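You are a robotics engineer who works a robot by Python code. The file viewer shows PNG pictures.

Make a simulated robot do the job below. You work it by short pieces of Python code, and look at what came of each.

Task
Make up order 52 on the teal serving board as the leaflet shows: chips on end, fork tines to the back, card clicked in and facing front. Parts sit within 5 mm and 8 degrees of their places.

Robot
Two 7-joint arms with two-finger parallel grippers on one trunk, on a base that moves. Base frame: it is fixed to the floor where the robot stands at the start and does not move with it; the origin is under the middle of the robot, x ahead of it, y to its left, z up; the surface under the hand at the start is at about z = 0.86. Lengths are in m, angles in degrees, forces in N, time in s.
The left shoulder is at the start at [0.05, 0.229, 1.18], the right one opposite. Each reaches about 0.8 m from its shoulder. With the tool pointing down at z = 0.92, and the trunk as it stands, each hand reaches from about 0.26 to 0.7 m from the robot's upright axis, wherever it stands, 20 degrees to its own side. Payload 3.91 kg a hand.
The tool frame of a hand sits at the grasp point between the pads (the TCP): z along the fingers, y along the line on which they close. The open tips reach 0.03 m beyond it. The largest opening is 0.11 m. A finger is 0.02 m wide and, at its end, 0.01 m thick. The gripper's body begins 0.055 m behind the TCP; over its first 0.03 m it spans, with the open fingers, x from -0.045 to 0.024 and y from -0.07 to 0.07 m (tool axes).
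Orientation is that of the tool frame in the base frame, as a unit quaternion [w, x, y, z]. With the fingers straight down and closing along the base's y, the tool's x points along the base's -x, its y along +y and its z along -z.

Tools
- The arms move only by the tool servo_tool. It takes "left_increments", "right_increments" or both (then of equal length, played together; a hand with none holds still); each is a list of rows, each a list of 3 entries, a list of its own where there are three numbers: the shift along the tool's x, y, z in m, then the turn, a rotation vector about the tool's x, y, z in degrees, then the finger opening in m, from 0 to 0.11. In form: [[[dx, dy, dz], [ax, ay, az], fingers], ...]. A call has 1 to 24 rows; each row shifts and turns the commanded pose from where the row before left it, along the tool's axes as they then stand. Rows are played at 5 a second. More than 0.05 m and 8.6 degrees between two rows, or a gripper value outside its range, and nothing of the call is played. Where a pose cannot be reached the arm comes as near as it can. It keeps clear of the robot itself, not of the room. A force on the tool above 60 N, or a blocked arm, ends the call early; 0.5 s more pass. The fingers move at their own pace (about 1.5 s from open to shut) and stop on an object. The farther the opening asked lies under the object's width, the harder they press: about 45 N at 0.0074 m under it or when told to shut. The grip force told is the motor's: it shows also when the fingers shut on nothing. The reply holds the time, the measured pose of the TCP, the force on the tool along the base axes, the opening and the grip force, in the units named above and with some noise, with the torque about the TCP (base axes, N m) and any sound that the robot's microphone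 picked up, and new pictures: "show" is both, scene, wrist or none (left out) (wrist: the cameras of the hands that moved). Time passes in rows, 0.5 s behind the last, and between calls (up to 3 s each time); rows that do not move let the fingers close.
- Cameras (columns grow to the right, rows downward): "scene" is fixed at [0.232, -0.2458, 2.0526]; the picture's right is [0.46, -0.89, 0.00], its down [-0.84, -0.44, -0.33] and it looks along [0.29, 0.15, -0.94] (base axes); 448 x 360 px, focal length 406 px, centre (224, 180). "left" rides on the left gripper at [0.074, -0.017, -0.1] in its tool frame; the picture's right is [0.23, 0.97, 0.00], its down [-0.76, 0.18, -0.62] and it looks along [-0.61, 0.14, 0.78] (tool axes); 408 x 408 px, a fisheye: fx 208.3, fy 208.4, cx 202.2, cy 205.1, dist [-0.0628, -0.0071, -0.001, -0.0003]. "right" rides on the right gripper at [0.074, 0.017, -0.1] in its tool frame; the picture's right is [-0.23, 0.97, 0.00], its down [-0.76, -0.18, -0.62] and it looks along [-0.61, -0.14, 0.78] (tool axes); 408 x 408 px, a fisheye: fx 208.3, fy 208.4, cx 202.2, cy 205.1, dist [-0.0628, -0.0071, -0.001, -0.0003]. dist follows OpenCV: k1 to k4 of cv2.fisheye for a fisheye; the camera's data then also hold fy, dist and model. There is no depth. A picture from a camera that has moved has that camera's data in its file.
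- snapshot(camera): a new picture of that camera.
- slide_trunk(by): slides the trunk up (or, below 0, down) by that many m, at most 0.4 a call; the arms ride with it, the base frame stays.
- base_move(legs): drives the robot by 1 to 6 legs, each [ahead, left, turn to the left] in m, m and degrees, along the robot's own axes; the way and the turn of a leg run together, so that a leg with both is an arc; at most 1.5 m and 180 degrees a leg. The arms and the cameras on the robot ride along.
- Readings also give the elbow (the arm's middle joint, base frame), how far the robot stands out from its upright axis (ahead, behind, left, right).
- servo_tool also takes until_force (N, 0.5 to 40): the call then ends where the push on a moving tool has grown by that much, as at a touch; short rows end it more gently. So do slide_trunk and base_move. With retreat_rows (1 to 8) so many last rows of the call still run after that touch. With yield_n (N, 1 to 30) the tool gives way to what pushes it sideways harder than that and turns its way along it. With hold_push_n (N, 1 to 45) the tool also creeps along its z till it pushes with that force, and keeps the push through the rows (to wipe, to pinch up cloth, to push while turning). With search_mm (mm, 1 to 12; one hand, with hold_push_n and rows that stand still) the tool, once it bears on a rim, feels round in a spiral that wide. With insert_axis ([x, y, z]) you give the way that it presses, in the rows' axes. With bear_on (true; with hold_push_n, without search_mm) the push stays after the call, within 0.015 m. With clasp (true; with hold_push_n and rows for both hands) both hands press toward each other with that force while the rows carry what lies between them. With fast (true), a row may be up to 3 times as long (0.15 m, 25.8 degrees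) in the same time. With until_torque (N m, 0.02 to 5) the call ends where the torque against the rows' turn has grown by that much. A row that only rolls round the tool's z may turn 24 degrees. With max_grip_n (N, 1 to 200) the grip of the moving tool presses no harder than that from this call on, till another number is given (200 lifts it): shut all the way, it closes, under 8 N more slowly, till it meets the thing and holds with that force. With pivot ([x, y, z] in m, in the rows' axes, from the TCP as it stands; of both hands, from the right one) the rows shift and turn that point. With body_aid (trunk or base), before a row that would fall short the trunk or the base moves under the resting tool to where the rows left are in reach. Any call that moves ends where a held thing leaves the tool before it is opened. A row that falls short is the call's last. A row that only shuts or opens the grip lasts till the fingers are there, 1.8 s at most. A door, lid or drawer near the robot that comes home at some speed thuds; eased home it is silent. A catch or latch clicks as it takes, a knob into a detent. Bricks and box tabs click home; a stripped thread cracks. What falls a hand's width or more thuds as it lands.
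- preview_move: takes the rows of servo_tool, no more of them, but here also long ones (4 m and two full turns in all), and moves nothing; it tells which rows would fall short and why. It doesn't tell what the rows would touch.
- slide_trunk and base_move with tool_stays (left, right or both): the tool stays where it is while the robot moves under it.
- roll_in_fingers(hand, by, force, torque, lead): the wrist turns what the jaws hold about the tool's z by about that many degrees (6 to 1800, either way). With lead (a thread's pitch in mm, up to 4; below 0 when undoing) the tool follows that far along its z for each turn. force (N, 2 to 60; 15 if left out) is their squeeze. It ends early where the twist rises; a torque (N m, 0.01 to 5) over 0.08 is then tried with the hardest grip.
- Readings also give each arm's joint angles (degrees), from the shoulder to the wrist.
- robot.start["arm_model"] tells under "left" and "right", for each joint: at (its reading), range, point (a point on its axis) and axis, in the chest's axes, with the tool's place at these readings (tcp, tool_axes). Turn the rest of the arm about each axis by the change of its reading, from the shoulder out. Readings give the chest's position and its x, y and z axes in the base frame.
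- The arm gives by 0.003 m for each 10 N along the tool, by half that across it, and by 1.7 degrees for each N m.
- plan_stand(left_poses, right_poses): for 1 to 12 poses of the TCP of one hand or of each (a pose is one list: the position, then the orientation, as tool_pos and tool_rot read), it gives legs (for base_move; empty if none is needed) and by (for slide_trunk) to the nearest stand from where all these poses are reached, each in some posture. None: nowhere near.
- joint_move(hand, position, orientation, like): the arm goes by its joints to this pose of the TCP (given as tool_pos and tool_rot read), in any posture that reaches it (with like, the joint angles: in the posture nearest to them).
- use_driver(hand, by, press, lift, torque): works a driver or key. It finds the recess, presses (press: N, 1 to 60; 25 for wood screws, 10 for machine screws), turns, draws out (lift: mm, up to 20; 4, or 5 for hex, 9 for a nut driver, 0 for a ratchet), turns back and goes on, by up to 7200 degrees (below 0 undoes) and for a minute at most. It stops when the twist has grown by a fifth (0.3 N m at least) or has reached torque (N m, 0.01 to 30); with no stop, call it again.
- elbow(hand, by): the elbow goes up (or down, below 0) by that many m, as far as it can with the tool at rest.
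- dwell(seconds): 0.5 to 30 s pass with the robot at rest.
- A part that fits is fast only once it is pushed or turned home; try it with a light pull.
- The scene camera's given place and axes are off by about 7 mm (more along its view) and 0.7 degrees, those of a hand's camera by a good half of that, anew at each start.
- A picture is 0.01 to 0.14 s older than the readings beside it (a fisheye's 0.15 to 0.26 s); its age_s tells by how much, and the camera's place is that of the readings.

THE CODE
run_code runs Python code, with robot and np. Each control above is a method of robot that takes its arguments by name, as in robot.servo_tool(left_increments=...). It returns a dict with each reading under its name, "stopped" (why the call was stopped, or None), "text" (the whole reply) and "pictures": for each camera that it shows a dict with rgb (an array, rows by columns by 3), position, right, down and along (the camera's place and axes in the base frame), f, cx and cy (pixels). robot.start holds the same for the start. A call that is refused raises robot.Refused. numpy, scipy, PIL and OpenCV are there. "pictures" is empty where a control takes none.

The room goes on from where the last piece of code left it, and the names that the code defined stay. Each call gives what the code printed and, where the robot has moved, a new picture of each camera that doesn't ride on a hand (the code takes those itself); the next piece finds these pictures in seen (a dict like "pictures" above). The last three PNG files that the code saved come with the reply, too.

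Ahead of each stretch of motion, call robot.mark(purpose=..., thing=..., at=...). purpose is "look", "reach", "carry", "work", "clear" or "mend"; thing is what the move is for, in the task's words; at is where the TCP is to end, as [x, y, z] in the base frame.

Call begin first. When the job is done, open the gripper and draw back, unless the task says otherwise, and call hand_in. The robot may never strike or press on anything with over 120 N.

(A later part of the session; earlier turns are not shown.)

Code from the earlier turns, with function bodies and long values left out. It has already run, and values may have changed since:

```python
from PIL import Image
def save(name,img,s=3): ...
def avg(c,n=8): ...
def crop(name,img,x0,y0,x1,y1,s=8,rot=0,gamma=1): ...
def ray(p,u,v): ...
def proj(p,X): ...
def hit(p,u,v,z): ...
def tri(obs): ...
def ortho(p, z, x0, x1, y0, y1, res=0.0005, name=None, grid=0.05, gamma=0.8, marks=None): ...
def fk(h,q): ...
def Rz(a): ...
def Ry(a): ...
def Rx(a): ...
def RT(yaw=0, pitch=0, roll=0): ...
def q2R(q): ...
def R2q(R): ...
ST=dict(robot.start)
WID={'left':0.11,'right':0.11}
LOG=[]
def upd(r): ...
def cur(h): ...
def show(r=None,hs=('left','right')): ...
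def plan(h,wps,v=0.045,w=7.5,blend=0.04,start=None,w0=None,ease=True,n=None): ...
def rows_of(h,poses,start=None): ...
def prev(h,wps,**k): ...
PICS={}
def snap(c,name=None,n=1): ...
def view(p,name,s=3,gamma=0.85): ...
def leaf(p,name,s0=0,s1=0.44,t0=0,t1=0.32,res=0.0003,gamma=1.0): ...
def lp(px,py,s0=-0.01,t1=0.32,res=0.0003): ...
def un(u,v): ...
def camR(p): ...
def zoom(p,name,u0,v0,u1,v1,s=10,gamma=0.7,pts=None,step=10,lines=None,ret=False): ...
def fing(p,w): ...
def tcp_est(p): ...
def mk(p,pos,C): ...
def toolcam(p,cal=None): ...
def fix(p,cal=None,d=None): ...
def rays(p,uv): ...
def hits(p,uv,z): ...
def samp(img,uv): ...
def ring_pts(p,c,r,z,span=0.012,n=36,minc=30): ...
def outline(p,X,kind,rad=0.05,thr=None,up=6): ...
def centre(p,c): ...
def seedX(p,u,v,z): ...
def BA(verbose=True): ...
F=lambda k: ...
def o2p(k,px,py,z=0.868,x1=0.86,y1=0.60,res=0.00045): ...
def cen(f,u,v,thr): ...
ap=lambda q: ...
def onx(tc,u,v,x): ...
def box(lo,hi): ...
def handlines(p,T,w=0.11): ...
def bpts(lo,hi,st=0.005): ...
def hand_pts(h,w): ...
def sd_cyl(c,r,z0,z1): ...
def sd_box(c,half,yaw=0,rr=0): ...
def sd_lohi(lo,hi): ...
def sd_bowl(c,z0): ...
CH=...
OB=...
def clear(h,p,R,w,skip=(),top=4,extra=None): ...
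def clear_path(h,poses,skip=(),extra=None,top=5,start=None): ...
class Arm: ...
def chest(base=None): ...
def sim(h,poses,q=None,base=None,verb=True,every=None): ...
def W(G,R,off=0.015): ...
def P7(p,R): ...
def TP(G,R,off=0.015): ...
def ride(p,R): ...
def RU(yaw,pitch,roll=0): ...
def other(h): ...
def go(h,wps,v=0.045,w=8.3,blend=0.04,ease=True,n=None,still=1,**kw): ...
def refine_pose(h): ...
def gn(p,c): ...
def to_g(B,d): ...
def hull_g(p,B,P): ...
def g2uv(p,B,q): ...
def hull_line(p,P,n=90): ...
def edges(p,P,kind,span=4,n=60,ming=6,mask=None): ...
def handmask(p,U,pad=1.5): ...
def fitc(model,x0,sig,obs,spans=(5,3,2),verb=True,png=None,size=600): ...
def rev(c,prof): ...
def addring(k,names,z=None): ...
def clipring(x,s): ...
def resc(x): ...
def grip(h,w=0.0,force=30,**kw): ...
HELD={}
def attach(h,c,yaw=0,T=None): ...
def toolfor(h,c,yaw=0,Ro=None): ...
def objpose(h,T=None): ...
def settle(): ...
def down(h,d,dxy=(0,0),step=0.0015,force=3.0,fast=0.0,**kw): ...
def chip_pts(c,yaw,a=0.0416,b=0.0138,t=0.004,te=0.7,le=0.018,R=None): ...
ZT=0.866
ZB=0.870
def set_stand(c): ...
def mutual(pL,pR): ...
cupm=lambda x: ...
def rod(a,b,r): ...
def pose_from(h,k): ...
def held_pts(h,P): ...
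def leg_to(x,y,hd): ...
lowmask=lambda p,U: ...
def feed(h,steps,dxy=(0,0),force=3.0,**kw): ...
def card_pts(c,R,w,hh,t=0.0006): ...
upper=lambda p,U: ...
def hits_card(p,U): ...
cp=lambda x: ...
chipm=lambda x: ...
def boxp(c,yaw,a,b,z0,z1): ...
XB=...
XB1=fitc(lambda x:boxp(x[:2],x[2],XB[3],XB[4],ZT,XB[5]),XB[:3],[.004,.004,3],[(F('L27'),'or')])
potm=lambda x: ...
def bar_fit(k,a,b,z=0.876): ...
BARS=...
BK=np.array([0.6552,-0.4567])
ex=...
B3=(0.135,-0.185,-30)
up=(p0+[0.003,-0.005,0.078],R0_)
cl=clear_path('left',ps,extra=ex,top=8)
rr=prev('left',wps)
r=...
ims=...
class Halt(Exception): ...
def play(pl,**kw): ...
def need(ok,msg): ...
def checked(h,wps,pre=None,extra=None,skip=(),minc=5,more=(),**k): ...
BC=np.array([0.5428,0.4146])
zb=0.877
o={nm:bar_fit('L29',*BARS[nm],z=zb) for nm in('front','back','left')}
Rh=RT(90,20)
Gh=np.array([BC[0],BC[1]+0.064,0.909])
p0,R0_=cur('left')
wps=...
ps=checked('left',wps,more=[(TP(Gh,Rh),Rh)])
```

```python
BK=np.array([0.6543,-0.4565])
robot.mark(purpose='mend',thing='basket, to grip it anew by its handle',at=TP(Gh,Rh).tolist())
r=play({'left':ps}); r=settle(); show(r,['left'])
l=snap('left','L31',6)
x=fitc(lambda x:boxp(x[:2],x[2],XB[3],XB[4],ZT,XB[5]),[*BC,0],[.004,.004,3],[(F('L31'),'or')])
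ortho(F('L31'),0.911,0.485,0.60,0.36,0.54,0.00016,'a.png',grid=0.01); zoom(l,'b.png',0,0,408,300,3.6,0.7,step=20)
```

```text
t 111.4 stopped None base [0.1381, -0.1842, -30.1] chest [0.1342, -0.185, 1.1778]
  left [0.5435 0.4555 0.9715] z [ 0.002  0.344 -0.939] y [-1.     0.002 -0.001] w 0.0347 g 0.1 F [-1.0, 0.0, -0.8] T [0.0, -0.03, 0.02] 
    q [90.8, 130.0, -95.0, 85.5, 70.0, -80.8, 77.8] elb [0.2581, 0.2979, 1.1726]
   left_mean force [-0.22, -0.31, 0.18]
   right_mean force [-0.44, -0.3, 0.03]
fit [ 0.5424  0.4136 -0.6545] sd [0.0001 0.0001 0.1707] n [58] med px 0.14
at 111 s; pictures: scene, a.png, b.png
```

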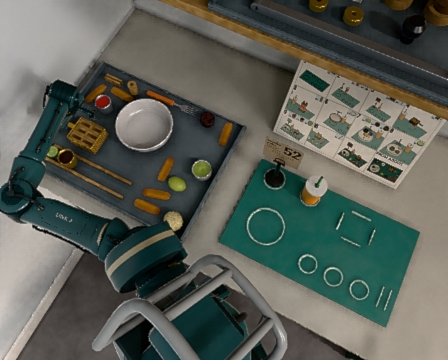

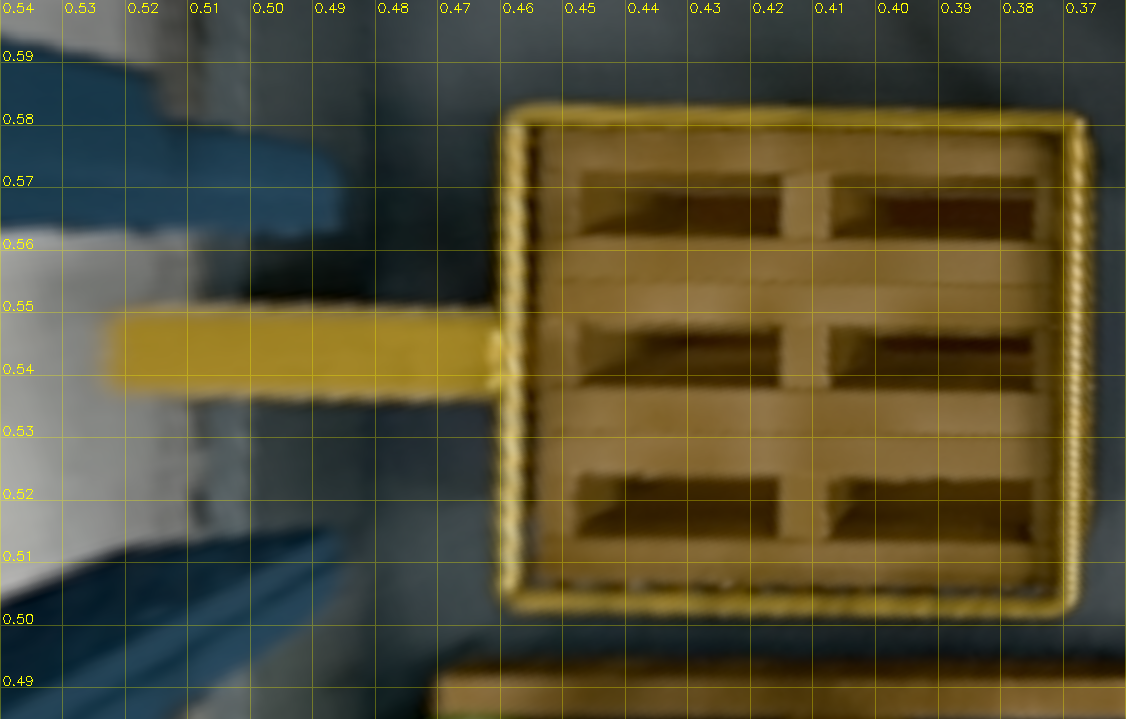

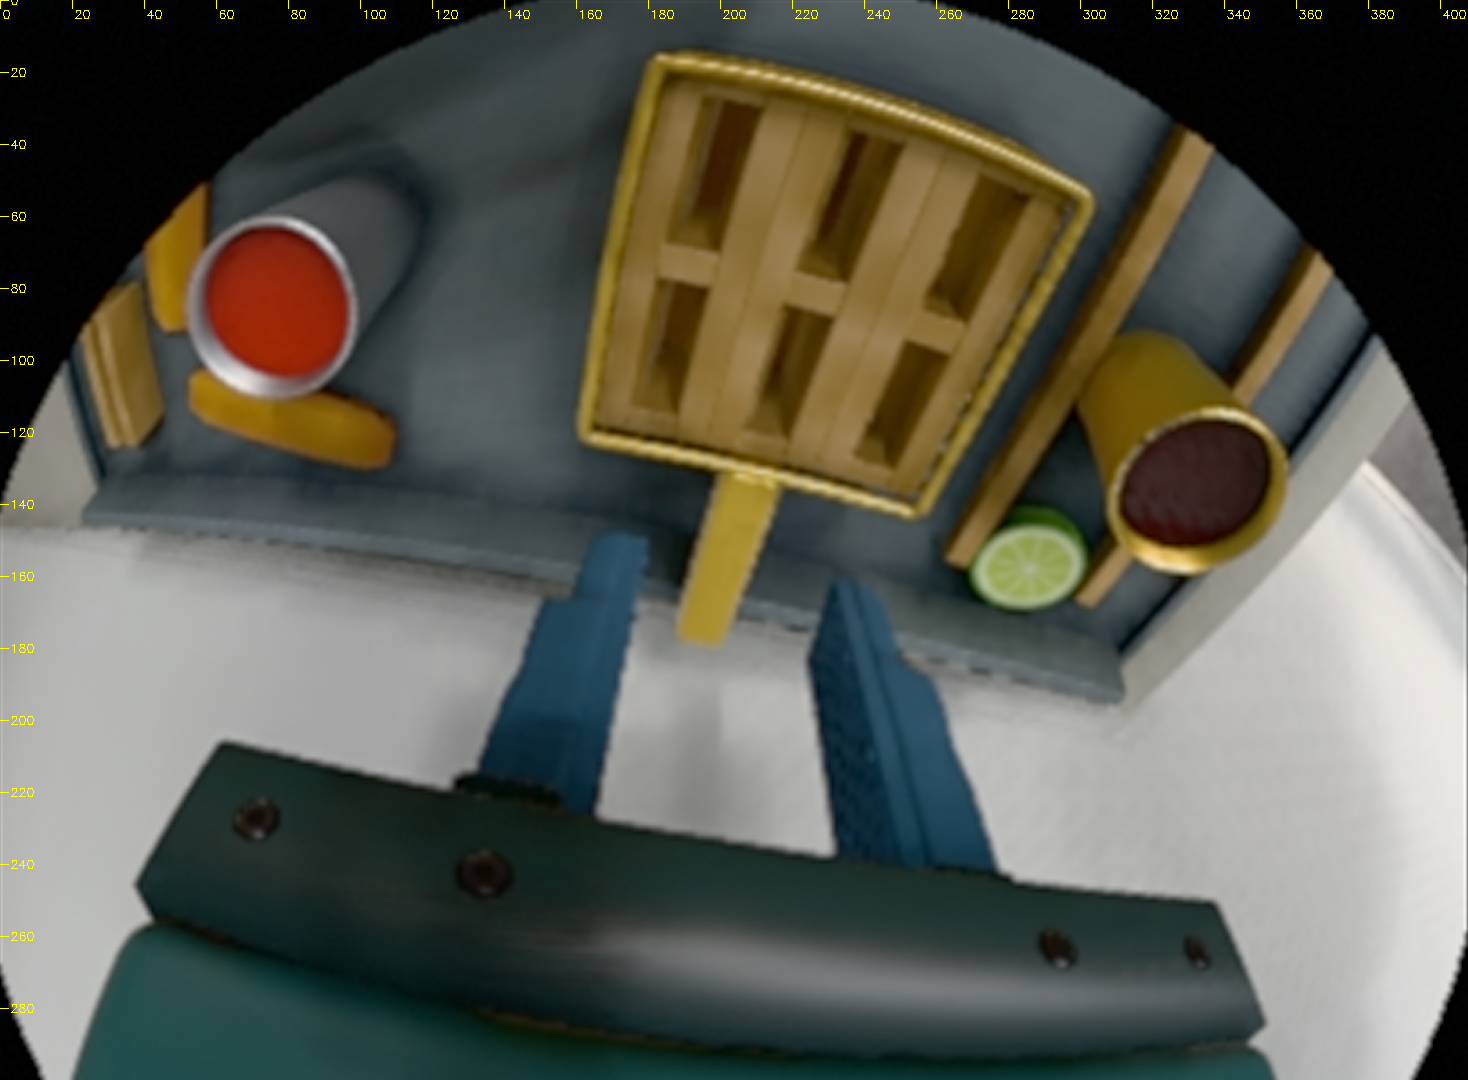

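```python
pose_from('left','L31'); XB1=x; Rh=RT(90+x[2],20); Gh=np.r_[x[:2],0.907]+Rz(x[2])@[0,0.063,0]
r=go('left',[(TP(Gh,Rh),Rh,0.03)],v=0.025,still=0)
r=grip('left',0.0,200); r=settle(); show(r,['left']); need(0.010<ST['left_width']<0.018,'handle width')
l=snap('left','L32',6)
x=fitc(lambda x:boxp(x[:2],x[2],XB[3],XB[4],ZT,XB[5]),XB1,[.002,.002,2],[(F('L32'),'or')])
pose_from('left','L32'); attach('left',(x[0],x[1],ZT),x[2]); p0,R0_=cur('left')
r=go('left',[(p0+[0,0,0.012],R0_)],v=0.005,still=0); r=settle(); show(r,['left'])
l=snap('left','L33',6)
def boxR(c,R,a=XB[3],b=XB[4],hh=XB[5]-ZT): return np.array([[x,y,z] for x in(-a,a) for y in(-b,b) for z in(0,hh)])@R.T+c
c,Q=objpose('left',F('L33')['T'])
zoom(l,'a.png',130,0,340,230,5,0.7,lines=[hull_line(F('L33'),boxR(c,Q))])
print(np.abs(PICS['L33']['rgb'][40:130,180:290]-PICS['L32']['rgb'][40:130,180:290]).mean())
```

```text
t 114.1 stopped None base [0.1381, -0.1842, -30.1] chest [0.1342, -0.185, 1.1778]
  left [0.5436 0.4724 0.9197] z [ 0.004  0.343 -0.939] y [-1.     0.009 -0.001] w 0.0137 g 45.2 F [-0.9, -0.6, -0.3] T [-0.03, 0.05, -0.01] 
    q [94.0, 127.9, -104.5, 79.7, 69.6, -72.8, 76.6] elb [0.2658, 0.2974, 1.1616]
   left_mean force [-0.54, -0.47, 0.15]
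   right_mean force [-0.1, -0.04, -0.13]
fit [ 0.5439  0.4127 -0.9766] sd [0.0001 0.0001 0.2219] n [26] med px 0.14
t 116.1 stopped None base [0.1381, -0.1842, -30.1] chest [0.1344, -0.1848, 1.1778]
  left [0.5444 0.4725 0.9325] z [ 0.004  0.348 -0.938] y [-1.     0.009 -0.001] w 0.0137 g 44.9 F [-0.2, -0.3, -2.4] T [0.14, 0.04, 0.0] 
    q [92.9, 128.3, -102.2, 80.4, 69.8, -74.2, 76.3] elb [0.2645, 0.2972, 1.1649]
   left_mean force [-0.18, -0.23, -2.04]
   right_mean force [-0.11, -0.09, -0.06]
1.5952132435465767
at 116 s; pictures: scene, a.png
```

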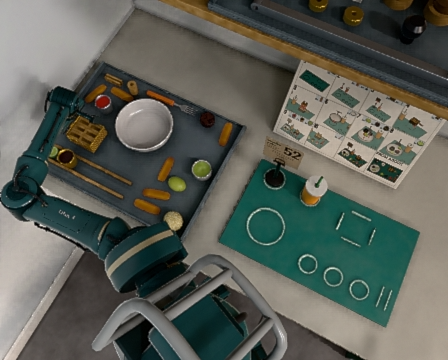

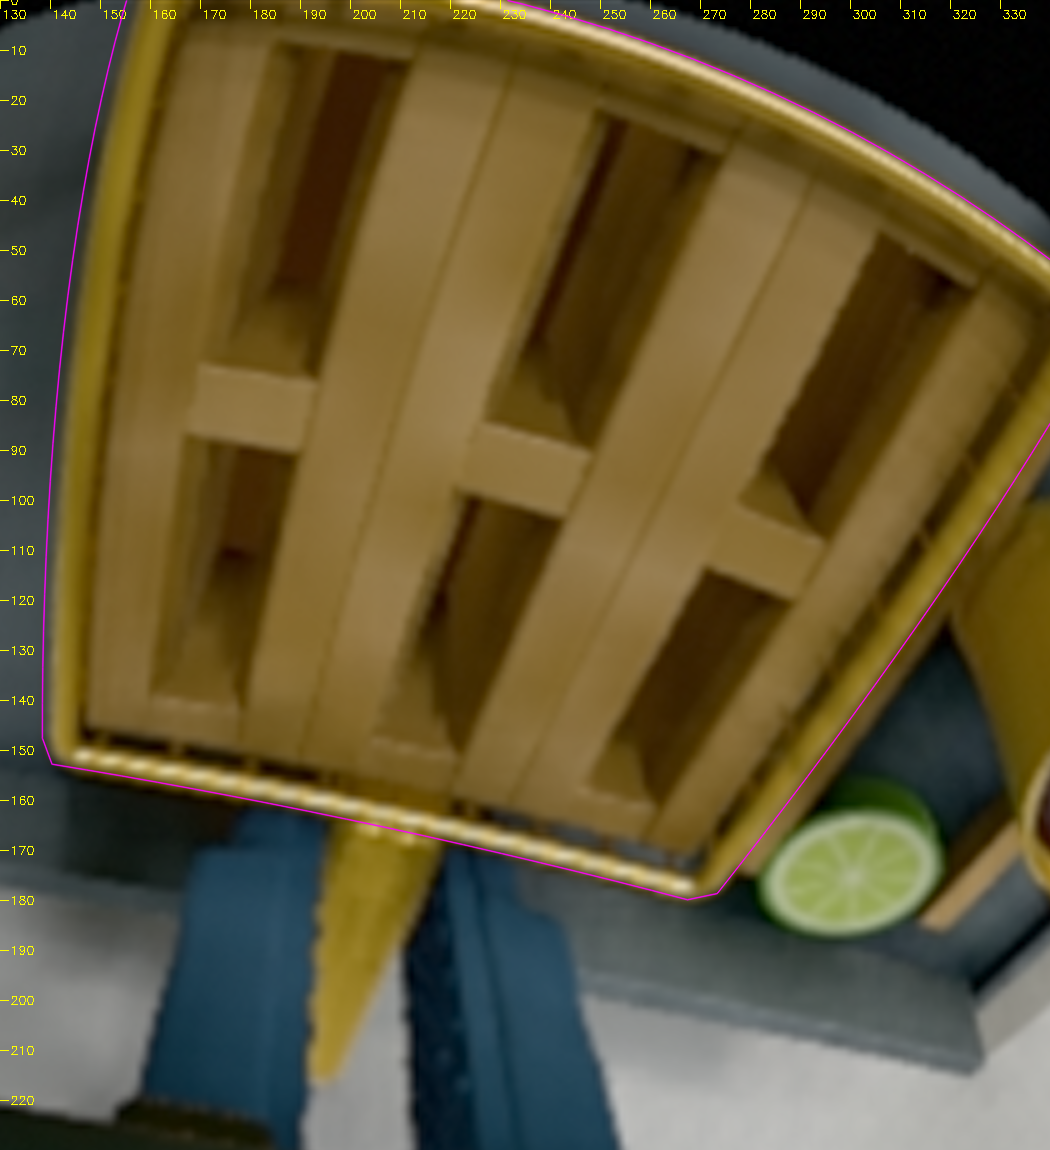

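```python
o,Qh=HELD['left']; print(o,Qh)
o[1]=0.0; zz=Qh[:,2].copy(); zz[1]=0; zz/=np.linalg.norm(zz); xx=np.array([0,-1.,0]); HELD['left']=(o,np.c_[xx,np.cross(zz,xx),zz]); print(HELD['left'])
del OB['basket']; pose_from('left','L33'); c,Q=objpose('left'); p0,R0_=cur('left')
ex=held_pts('left',np.vstack([bpts((-0.04,-0.0452,0),(0.04,0.0452,0.047),0.008),bpts((-0.007,0.045,0.04),(0.007,0.112,0.047),0.008)]))
wps=[(p0+[0.002,-0.003,0.068],R0_),toolfor('left',(0.57,0.17,0.947),-70),toolfor('left',(0.555,-0.04,0.94),-150),toolfor('left',(0.555,-0.33,0.925),180),toolfor('left',(0.645,-0.452,0.915),180),toolfor('left',(*BK,ZB+0.014),180)]
ps=checked('left',wps,extra=ex,minc=10,w=7.5)
robot.mark(purpose='carry',thing='basket',at=toolfor('left',(*BK,ZB),180)[0].tolist())
r=play({'left':ps}); r=settle(); show(r,['left'])
l=snap('left','L34',6); S=snap('scene','S34',6); p=snap('right','R34',8)
c,Q=objpose('left',F('L34')['T']); print(c,np.degrees(np.arctan2(Q[1,0],Q[0,0])),Q[:,2])
bl=lambda q:[proj(q,np.array([[*a,0.876],[*b,0.876]])) for a,b in [((0.6103,-0.427),(0.6103,-0.487)),((0.6983,-0.427),(0.6983,-0.487)),((0.626,-0.4065),(0.684,-0.4065)),((0.626,-0.5065),(0.684,-0.5065))]]
zoom(l,'a.png',110,0,360,230,4.5,0.7,lines=bl(F('L34'))+[hull_line(F('L34'),boxR(c,Q))]); zoom(p,'b.png',135,35,225,105,12,0.7,lines=bl(F('R34'))+[hull_line(F('R34'),boxR(c,Q))])
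```

```text
[ 0.0742 -0.0004  0.0308] [[ 0.0077 -0.9396 -0.3422]
 [-1.     -0.0079 -0.0008]
 [-0.002   0.3422 -0.9396]]
(array([0.0742, 0.    , 0.0308]), array([[ 0.    , -0.9396, -0.3422],
       [-1.    ,  0.    ,  0.    ],
       [ 0.    ,  0.3422, -0.9396]]))
34 [(14.0, 'x:board', 33), (19.7, 'x:trayfloor', 0), (26.0, 'x:counter', 33), (27.8, 'x:bowl', 3), (30.7, 'x:rail2', 0)]
34 rows; every row is in reach
t 124.8 stopped None base [0.1381, -0.1842, -30.1] chest [0.1342, -0.1862, 1.1838]
  left [ 0.6547 -0.5161  0.9352] z [-0.002 -0.341 -0.94 ] y [ 1.    -0.002 -0.001] w 0.0137 g 45.2 F [0.8, 0.7, -2.0] T [-0.14, 0.01, 0.01] 
    q [81.6, 3.3, -87.8, 48.0, 88.1, -66.5, -16.5] elb [0.556, -0.1692, 1.1394]
   left_mean force [-0.07, -0.25, -1.68]
   right_mean force [-0.37, -0.31, 0.26]
[ 0.6547 -0.4565  0.8803] 179.9710722159515 [ 0.0003 -0.0029  1.    ]
at 125 s; pictures: scene, a.png, b.png
```

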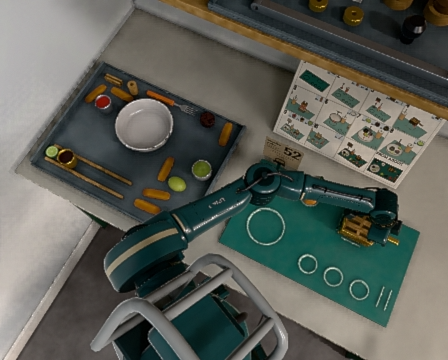

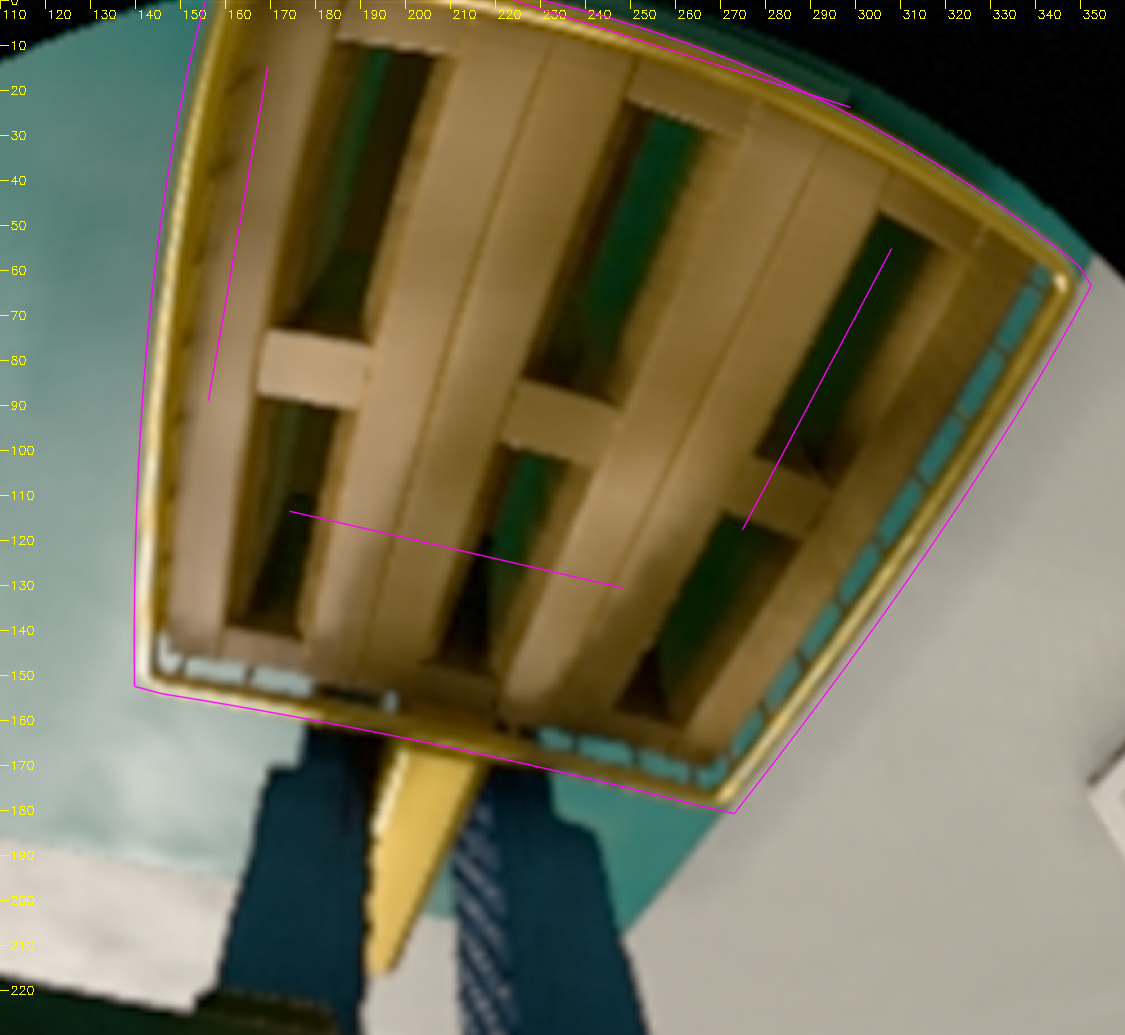

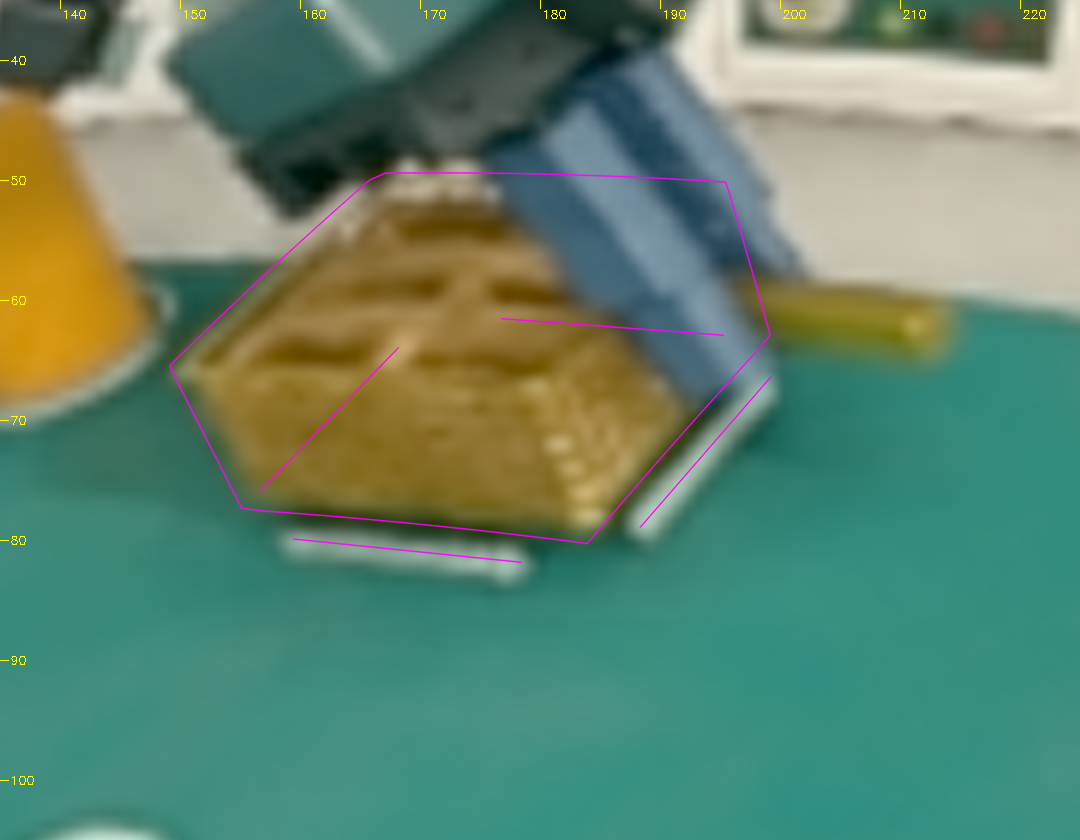

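```python
pose_from('left','L34')
r=feed('left',[3,2,1.5,1.5,1.5,1.5,1.5,1.5,1.5],(-0.0003,0.0),force=2.5); print(r['stopped'],r['left_wrist_force']); r=settle(); show(r,['left'])
l=snap('left','L35',6); p=snap('right','R35',8)
c,Q=objpose('left',F('L35')['T']); print(c,Q[:,2])
zoom(p,'b.png',135,35,225,105,12,0.7,lines=[hull_line(F('R35'),boxR(np.r_[BK,0.871],np.eye(3)))])
```

```text
stopped in row 8 (left hand): the force on the tool changed by as much as was asked; the commanded pose now lies on the row's line, as far along as the tool got [0.1, 0.8, -2.0]
t 127.5 stopped None base [0.1381, -0.1842, -30.1] chest [0.1342, -0.1862, 1.1838]
  left [ 0.6542 -0.5161  0.9248] z [ 0.   -0.34 -0.94] y [ 1.     0.001 -0.   ] w 0.0137 g 44.7 F [0.0, 1.0, -2.1] T [-0.08, 0.02, 0.03] 
    q [80.6, 3.1, -87.9, 47.8, 87.5, -65.8, -16.5] elb [0.5555, -0.1675, 1.1339]
   left_mean force [-0.43, 0.68, -1.69]
   right_mean force [-0.12, 0.0, 0.38]
[ 0.6544 -0.456   0.8709] [ 0.0002 -0.0028  1.    ]
at 127 s; pictures: scene, b.png
```

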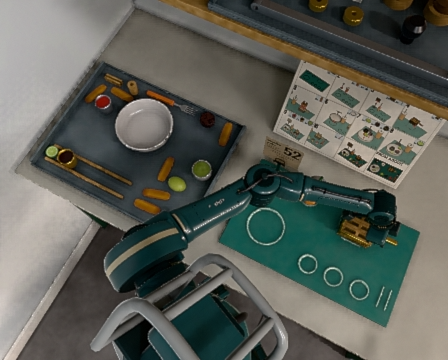

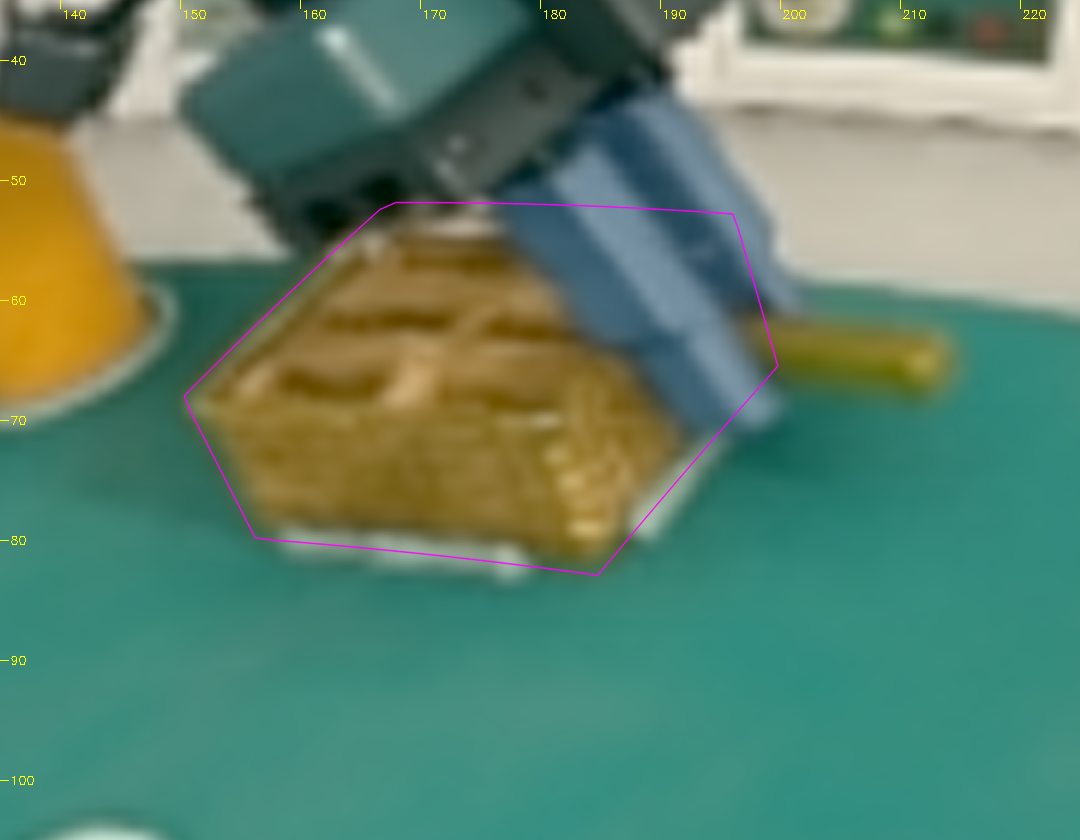

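```python
l22=F('L22'); l27=F('L27'); l31=F('L31')
print('strawhold top',tri([(l22,224.3,66.8),(l27,25.3,96.5),(F('L18'),254.7,50)]))
XSH=fitc(lambda x:rev(x,[(x[2],ZT),(x[2],x[3])]),[0.7585,0.379,0.0155,0.912],[.002,.002,.002,.003],[(F(k),'or') for k in['L22','L18','L16','S30']])
XKH=fitc(lambda x:boxp(x[:2],0,x[2],x[3],ZT,x[4]),[0.761,0.46,0.007,0.03,0.882],[.002,.003,.002,.003,.004],[(F(k),'or') for k in['L27','L31','S30']],png='c.png',size=400)
a=ortho(l22,0.868,0.63,0.83,0.34,0.56,0.0003,'a.png',grid=0.01)
b=ortho(F('R6'),0.868,0.68,0.84,-0.04,0.16,0.0003,'b.png',grid=0.01)
```

```text
strawhold top (array([0.7602, 0.3786, 0.9083]), array([0.0006, 0.0009, 0.0011]))
fit [0.7604 0.3807 0.0141 0.9092] sd [0.0002 0.0001 0.0001 0.0004] n [54, 60, 56, 60] med px 0.29
fit [0.7628 0.4611 0.0082 0.0302 0.8865] sd [0.0004 0.0003 0.0004 0.0002 0.0006] n [60, 40, 60] med px 0.23
at 127 s; pictures: c.png, a.png, b.png
```

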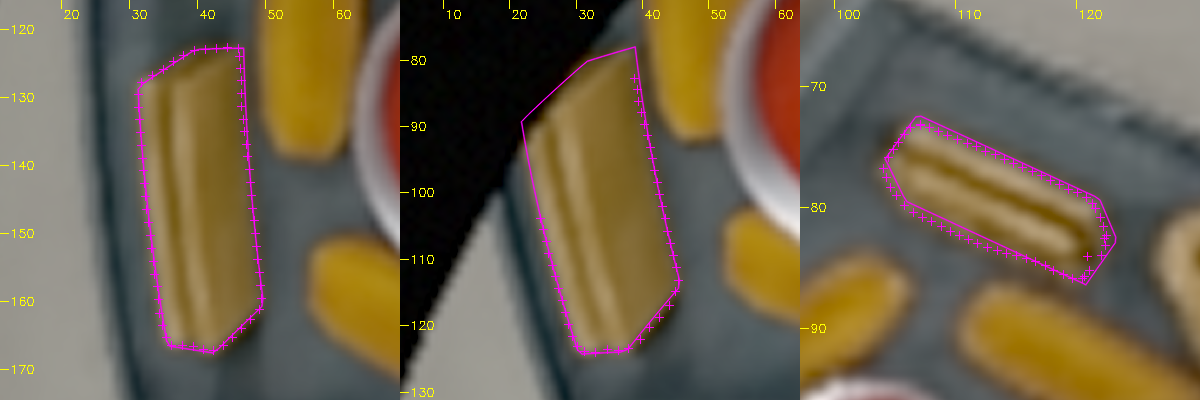

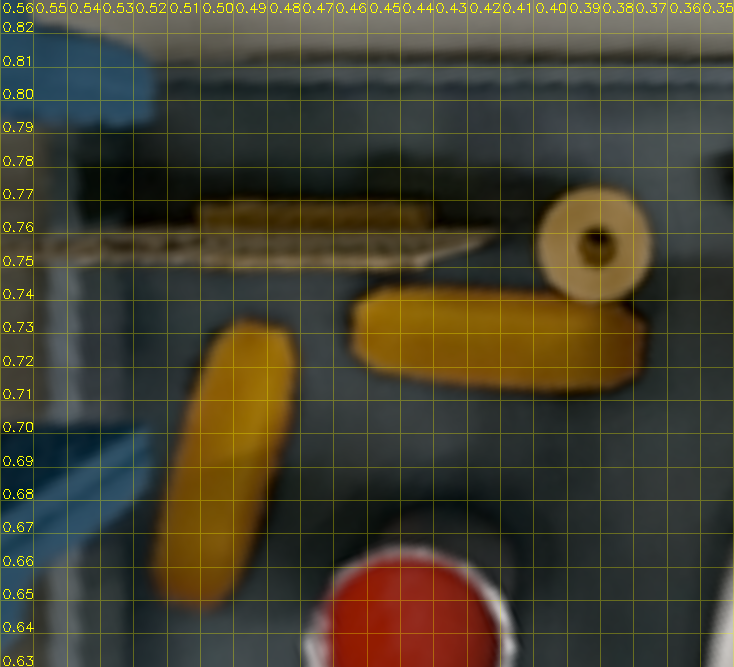

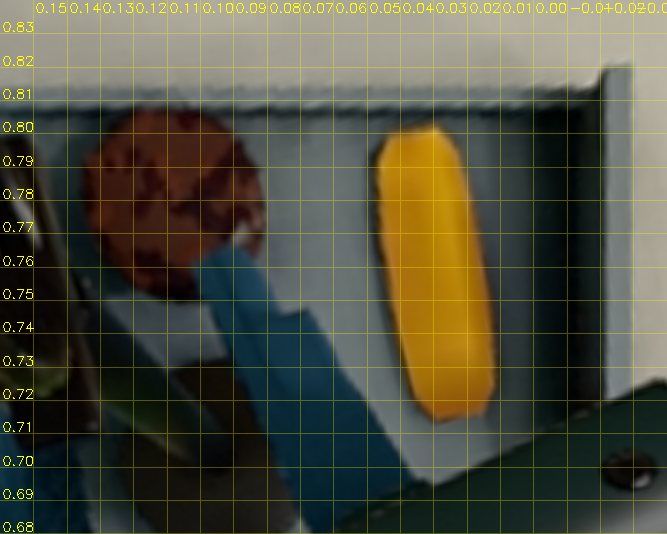

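```python
OB.update({'trayR':sd_lohi((0.38,-0.021,0.85),(0.81,-0.012,0.891)),'trayL':sd_lohi((0.38,0.52,0.85),(0.81,0.528,0.891)),'trayB':sd_lohi((0.802,-0.02,0.85),(0.811,0.53,0.874)),'trayF':sd_lohi((0.377,-0.02,0.85),(0.386,0.53,0.874)),
 'strawhold':sd_cyl((0.7603,0.38),0.0143,ZT,0.91),'cardhold':sd_lohi((0.7545,0.431,ZT),(0.771,0.4915,0.8865)),
 'basket':lambda P:np.minimum(sd_box((*BK,0.894),(0.041,0.046,0.0235))(P),sd_box((BK[0],BK[1]-0.078,0.912),(0.007,0.034,0.004))(P))})
for nm,x0,ks in[('A',[0.431,0.13,0.87,-86],['L3','L0','R0','S30','R10']),('B',[0.4784,0.1255,0.87,-74],['L3','L0','R0','S30','R10']),('C',[0.563,0.14,0.87,5],['L3','L0','R0','S30','R10']),('D',[0.756,0.03,0.87,9],['R6','R10','R5','S30'])]:
    x=fitc(chipm,x0,[.003,.003,.003,3],[(F(k),'or') for k in ks]); CH[nm]=(x[0],x[1],x[3])
for k,(x,y,a) in CH.items(): OB['chip'+k]=sd_box((x,y,ZT+0.004),(0.0413,0.0135,0.004),a,0.0039)
SLOT={(i,j):np.array([BK[0]+0.025*i,BK[1]+0.0207*j]) for i in(1,0,-1) for j in(1,-1)}
def chip_grasp(c,ha,s,th,gap=0.0008):
    R=RT(ha,th); a=np.array([np.cos(np.radians(ha)),np.sin(np.radians(ha)),0]); G=np.array([c[0],c[1],ZT+0.004])-s*a
    # the tool's z line passes through G; the lowest tip corner stands gap over the floor
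    off=0.03-((0.004-gap)-0.0097*np.sin(np.radians(th)))/np.cos(np.radians(th))
    return G-R[:,2]*off,R
def chip_frame(ha): return Rz(ha)     # x along the chip toward its free end, y its width, z its thickness
UP=np.array([[0,0,-1.],[0,-1.,0],[-1.,0,0]])  # chip frame when on end: free end down
print(np.linalg.det(UP))
GR={'A':(CH['A'][2],0.0175,10),'B':(CH['B'][2],0.0175,10),'C':(CH['C'][2]+180,0.0175,10),'D':(CH['D'][2]+180,0.0175,10),'E':(CH['E'][2]+180,-0.002,8),'F':(CH['F'][2]+180,0.0175,2)}
for nm,(ha,s,th) in GR.items():
    p,R=chip_grasp(CH[nm],ha,s,th); attach('left',(*CH[nm][:2],ZT+0.004),ha,T=(p,R))
    pp,Rp=toolfor('left',(*SLOT[(1,1)],0.873+0.0413+max(0,0.0175-s)),Ro=UP)
    print(nm,p,[c for c in clear('left',p,R,0.034,skip=['trayfloor','counter'],top=5)],'\n   place',pp,Rp[:,2],Rp[:,0],clear('left',pp,Rp,0.031,top=3))
```

```text
fit [  0.4297   0.1303   0.8713 -85.8558] sd [0.0001 0.0002 0.0002 0.2678] n [60, 60, 60, 60, 60] med px 0.14
fit [  0.4772   0.1258   0.8713 -74.1922] sd [0.0001 0.0002 0.0003 0.2726] n [60, 60, 60, 60, 60] med px 0.14
fit [0.562  0.1403 0.871  4.8099] sd [0.0002 0.0001 0.0002 0.3013] n [60, 60, 60, 60, 60] med px 0.17
fit [0.7555 0.0299 0.8716 9.4396] sd [0.0002 0.0001 0.0002 0.2877] n [60, 60, 40, 60] med px 0.24
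1.0
A [0.4281 0.1527 0.898 ] [(0.3, 'f:chipB'), (3.5, 'f:chipA'), (14.8, 'f:trayF'), (48.5, 'f:rail2'), (50.5, 'f:rail1')] 
   place [ 0.6513 -0.4358  0.9367] [ 0.9848 -0.     -0.1736] [ 0.1736 -0.      0.9848] [(4.2, 'f:basket'), (21.0, 'b:basket'), (32.0, 'b:board')]
B [0.4711 0.1473 0.898 ] [(1.9, 'f:chipA'), (3.5, 'f:chipB'), (20.3, 'f:chipC'), (33.8, 'f:egg'), (50.7, 'f:rail2')] 
   place [ 0.6513 -0.4358  0.9367] [ 0.9848  0.     -0.1736] [0.1736 0.     0.9848] [(4.2, 'f:basket'), (21.0, 'b:basket'), (32.0, 'b:board')]
C [0.5843 0.1422 0.898 ] [(3.5, 'f:chipC'), (16.6, 'f:egg'), (16.9, 'f:bowl'), (29.7, 'b:bowl'), (50.2, 'b:green')] 
   place [ 0.6513 -0.4358  0.9367] [ 0.9848 -0.     -0.1736] [0.1736 0.     0.9848] [(4.2, 'f:basket'), (21.0, 'b:basket'), (32.0, 'b:board')]
D [0.7777 0.0336 0.898 ] [(3.5, 'f:chipD'), (13.9, 'f:trayB'), (15.0, 'f:trayR'), (17.2, 'f:patty'), (57.8, 'b:trayR')] 
   place [ 0.6513 -0.4358  0.9367] [ 0.9848  0.     -0.1736] [0.1736 0.     0.9848] [(4.2, 'f:basket'), (21.0, 'b:basket'), (32.0, 'b:board')]
E [0.7285 0.4079 0.8979] [(-0.2, 'f:strawhold'), (3.5, 'f:chipE'), (10.9, 'f:cardhold'), (13.7, 'f:red'), (36.9, 'b:red')] 
   place [ 0.6514 -0.4358  0.9357] [ 0.9903 -0.     -0.1392] [0.1392 0.     0.9903] [(4.1, 'f:basket'), (19.8, 'b:basket'), (28.8, 'b:board')]
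F [0.7093 0.4861 0.8971] [(3.5, 'f:chipF'), (4.7, 'f:trayL'), (11.3, 'f:chipE'), (17.9, 'b:wall'), (19.7, 'f:red')] 
   place [ 0.6522 -0.4358  0.9327] [ 0.9994  0.     -0.0349] [0.0349 0.     0.9994] [(4.2, 'f:basket'), (14.4, 'b:board'), (16.7, 'b:basket')]
at 127 s; pictures: none, as the robot has not moved
```

```python
BK=np.array([0.6544,-0.4562]); SLOT={(i,j):np.array([BK[0]+0.025*i,BK[1]+0.0207*j]) for i in(1,0,-1) for j in(1,-1)}
ZT=0.8665; GR['B']=(CH['B'][2],0.014,10)
pose_from('left','L35'); p0,R0_=cur('left')
pg,Rg=chip_grasp(CH['B'],*GR['B'])
wps=[(p0-R0_[:,2]*0.045,R0_,0.033),((0.57,-0.33,1.0),RT(-85,15)),((0.56,-0.05,0.99),RT(-80,10)),(pg+[0.01,-0.01,0.07],Rg),(pg+[0,0,0.03],Rg,0.033)]
ps=checked('left',wps,pre=[(p0,R0_,0.033)],minc=3,more=[(pg,Rg)],skip=['basket']); sim('left',ps,every=4)
robot.mark(purpose='reach',thing='chip 1',at=pg.tolist())
r=play({'left':ps}); r=settle(); show(r,['left'])
l=snap('left','L36',6); S=snap('scene','S36',8); p=snap('right','R36',8)
zoom(l,'a.png',100,40,320,240,5,0.7,lines=[hull_line(F('L36'),chipm([*CH[k][:2],0.871,CH[k][2]])) for k in 'AB'])
x=fitc(lambda x:boxp(x[:2],x[2],XB[3],XB[4],0.871,0.9175),[*BK,0],[.004,.004,3],[(F('S36'),'or'),(F('R36'),'or')],png='b.png',size=600)
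```

```text
19 [(24.1, 'f:chipB', 18), (24.7, 'f:chipA', 18), (30.7, 'f:board', 0), (31.2, 'f:trayfloor', 18), (35.9, 'f:chipC', 18)]
20 rows; every row is in reach
0 [ 80.   3. -88.  48.  87. -66. -17.] 0.0 [ 0.56 -0.17  1.13] 0.574
4 [ 86.  27. -88.  90.  85. -74.   6.] 0.0 [ 0.6  -0.05  1.17] 0.459
8 [ 88.  55. -88. 123.  86. -78.  14.] 0.0 [0.58 0.1  1.18] 0.327
12 [ 86.  91. -88. 137.  90. -79.  -5.] 0.0 [0.46 0.25 1.18] 0.263
16 [ 82. 132. -92. 141.  93. -73. -38.] 0.0001 [0.25 0.29 1.21] 0.243
left err 0.0001 margin 2 dmax 0.574 q [  78.  141. -103.  136.   90.  -62.  -51.] elbow [0.21 0.28 1.23]
t 132.7 stopped None base [0.1381, -0.1842, -30.1] chest [0.1335, -0.186, 1.1804]
  left [0.4714 0.1443 0.9299] z [ 0.044 -0.163 -0.986] y [ 0.963  0.27  -0.002] w 0.0331 g 0.0 F [-0.2, 0.7, 0.2] T [0.03, 0.02, 0.03] 
    q [85.1, 142.1, -104.5, 136.9, 87.6, -69.0, -51.1] elb [0.1945, 0.2819, 1.1995]
   left_mean force [-0.22, -0.06, -0.09]
   right_mean force [-0.1, -0.21, -0.39]
fit [ 0.655  -0.4591 -0.0782] sd [0.0004 0.0004 0.726 ] n [59, 37] med px 0.33
at 133 s; pictures: scene, a.png, b.png
```

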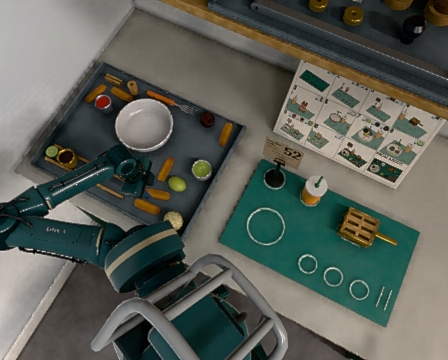

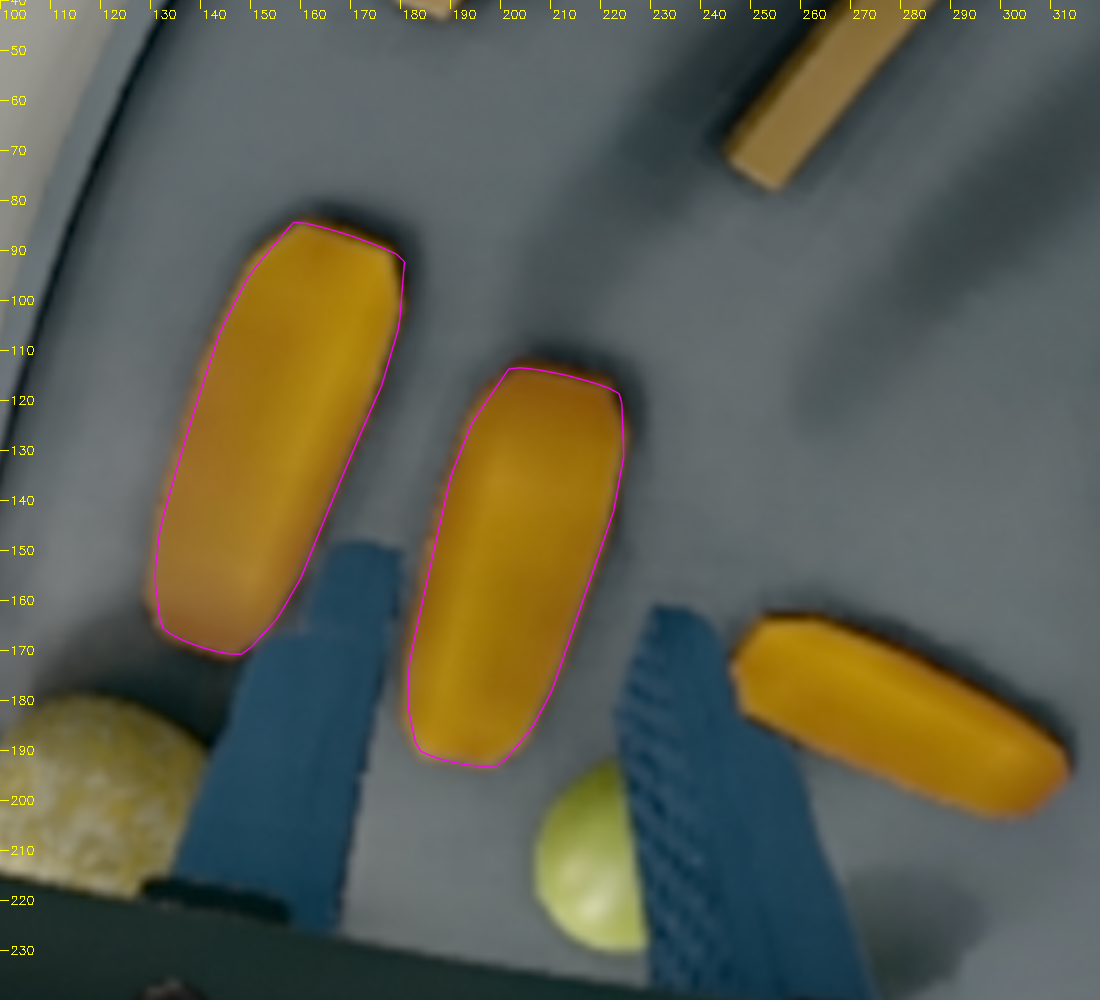

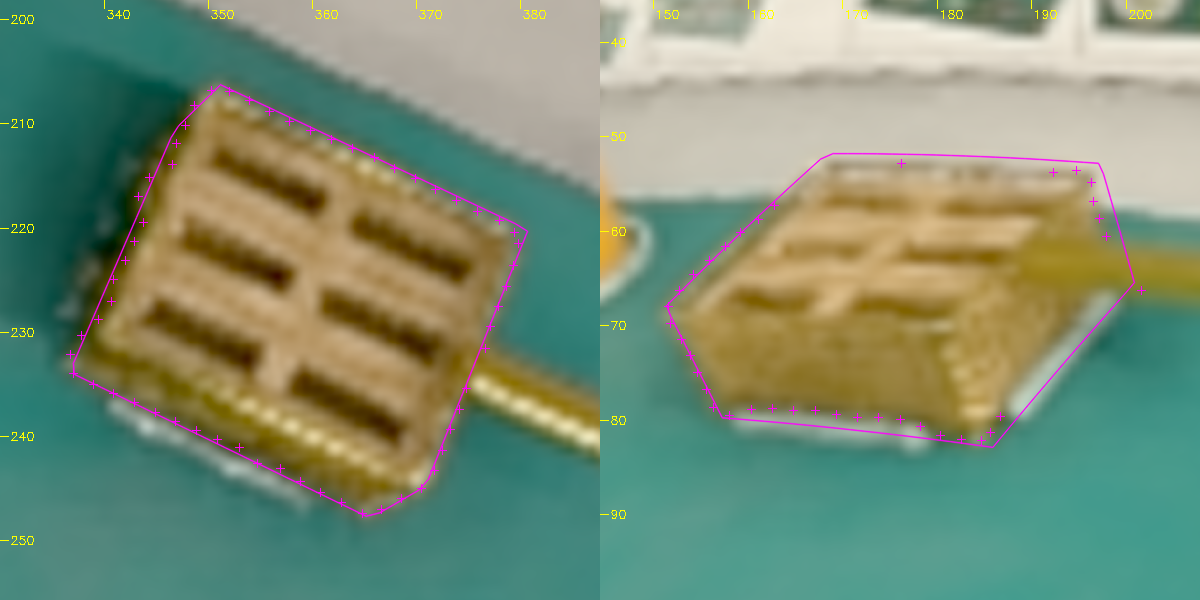

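```python
import inspect, time
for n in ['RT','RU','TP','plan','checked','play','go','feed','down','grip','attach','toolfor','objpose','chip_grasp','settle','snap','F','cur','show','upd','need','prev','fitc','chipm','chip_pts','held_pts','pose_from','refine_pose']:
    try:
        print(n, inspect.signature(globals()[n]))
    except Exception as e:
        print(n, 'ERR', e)
print(GR); print(SLOT); print(CH); print(UP); print(ZT, ZB, BK); print(list(OB.keys())); print(HELD, WID)
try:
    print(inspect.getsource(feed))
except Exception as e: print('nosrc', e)
```

```text
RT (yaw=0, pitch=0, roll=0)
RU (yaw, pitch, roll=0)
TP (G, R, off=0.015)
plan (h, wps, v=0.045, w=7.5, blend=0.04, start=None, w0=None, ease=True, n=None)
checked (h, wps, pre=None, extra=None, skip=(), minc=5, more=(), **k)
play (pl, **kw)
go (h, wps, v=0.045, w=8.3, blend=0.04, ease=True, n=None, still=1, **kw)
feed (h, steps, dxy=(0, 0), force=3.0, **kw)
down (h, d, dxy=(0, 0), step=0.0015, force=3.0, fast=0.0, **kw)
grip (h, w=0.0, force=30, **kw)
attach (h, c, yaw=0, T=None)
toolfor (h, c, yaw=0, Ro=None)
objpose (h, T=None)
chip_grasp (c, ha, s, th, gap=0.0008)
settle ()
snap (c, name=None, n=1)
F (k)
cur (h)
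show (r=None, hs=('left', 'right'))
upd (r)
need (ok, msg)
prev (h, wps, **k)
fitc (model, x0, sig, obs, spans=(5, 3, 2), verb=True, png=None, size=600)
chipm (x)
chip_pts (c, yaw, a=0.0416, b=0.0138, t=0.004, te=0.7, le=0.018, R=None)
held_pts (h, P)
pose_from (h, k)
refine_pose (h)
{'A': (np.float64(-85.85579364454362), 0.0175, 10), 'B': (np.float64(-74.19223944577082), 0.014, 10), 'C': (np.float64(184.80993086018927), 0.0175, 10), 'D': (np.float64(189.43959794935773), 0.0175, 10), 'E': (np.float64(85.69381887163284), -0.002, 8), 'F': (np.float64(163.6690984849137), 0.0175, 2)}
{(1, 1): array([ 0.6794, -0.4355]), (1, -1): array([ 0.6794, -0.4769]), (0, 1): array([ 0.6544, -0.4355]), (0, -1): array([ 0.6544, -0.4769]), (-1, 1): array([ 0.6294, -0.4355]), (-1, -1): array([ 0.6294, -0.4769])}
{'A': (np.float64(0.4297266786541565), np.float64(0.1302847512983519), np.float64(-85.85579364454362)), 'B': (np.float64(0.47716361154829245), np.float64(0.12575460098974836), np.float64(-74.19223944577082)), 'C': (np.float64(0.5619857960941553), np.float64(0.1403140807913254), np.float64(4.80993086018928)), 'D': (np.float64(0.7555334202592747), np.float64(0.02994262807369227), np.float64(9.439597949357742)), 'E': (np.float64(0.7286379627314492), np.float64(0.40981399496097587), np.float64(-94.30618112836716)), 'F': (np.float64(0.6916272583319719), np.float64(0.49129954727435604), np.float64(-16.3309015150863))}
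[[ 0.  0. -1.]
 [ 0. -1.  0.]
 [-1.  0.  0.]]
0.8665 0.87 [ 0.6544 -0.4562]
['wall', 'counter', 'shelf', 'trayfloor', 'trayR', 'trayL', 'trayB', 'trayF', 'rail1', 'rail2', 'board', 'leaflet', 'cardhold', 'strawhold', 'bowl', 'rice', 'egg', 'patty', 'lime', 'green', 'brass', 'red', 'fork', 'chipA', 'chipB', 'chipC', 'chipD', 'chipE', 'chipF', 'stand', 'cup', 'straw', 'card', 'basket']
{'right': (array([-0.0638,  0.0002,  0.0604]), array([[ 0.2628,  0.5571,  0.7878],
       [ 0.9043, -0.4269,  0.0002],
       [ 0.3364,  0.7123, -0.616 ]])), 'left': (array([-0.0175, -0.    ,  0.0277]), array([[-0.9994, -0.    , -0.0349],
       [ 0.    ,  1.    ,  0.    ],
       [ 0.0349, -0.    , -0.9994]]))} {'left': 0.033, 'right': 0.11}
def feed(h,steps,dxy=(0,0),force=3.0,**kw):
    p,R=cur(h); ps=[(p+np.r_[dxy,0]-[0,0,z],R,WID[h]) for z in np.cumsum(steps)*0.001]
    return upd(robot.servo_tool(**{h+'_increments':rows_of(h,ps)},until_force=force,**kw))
at 133 s; pictures: none, as the robot has not moved
```

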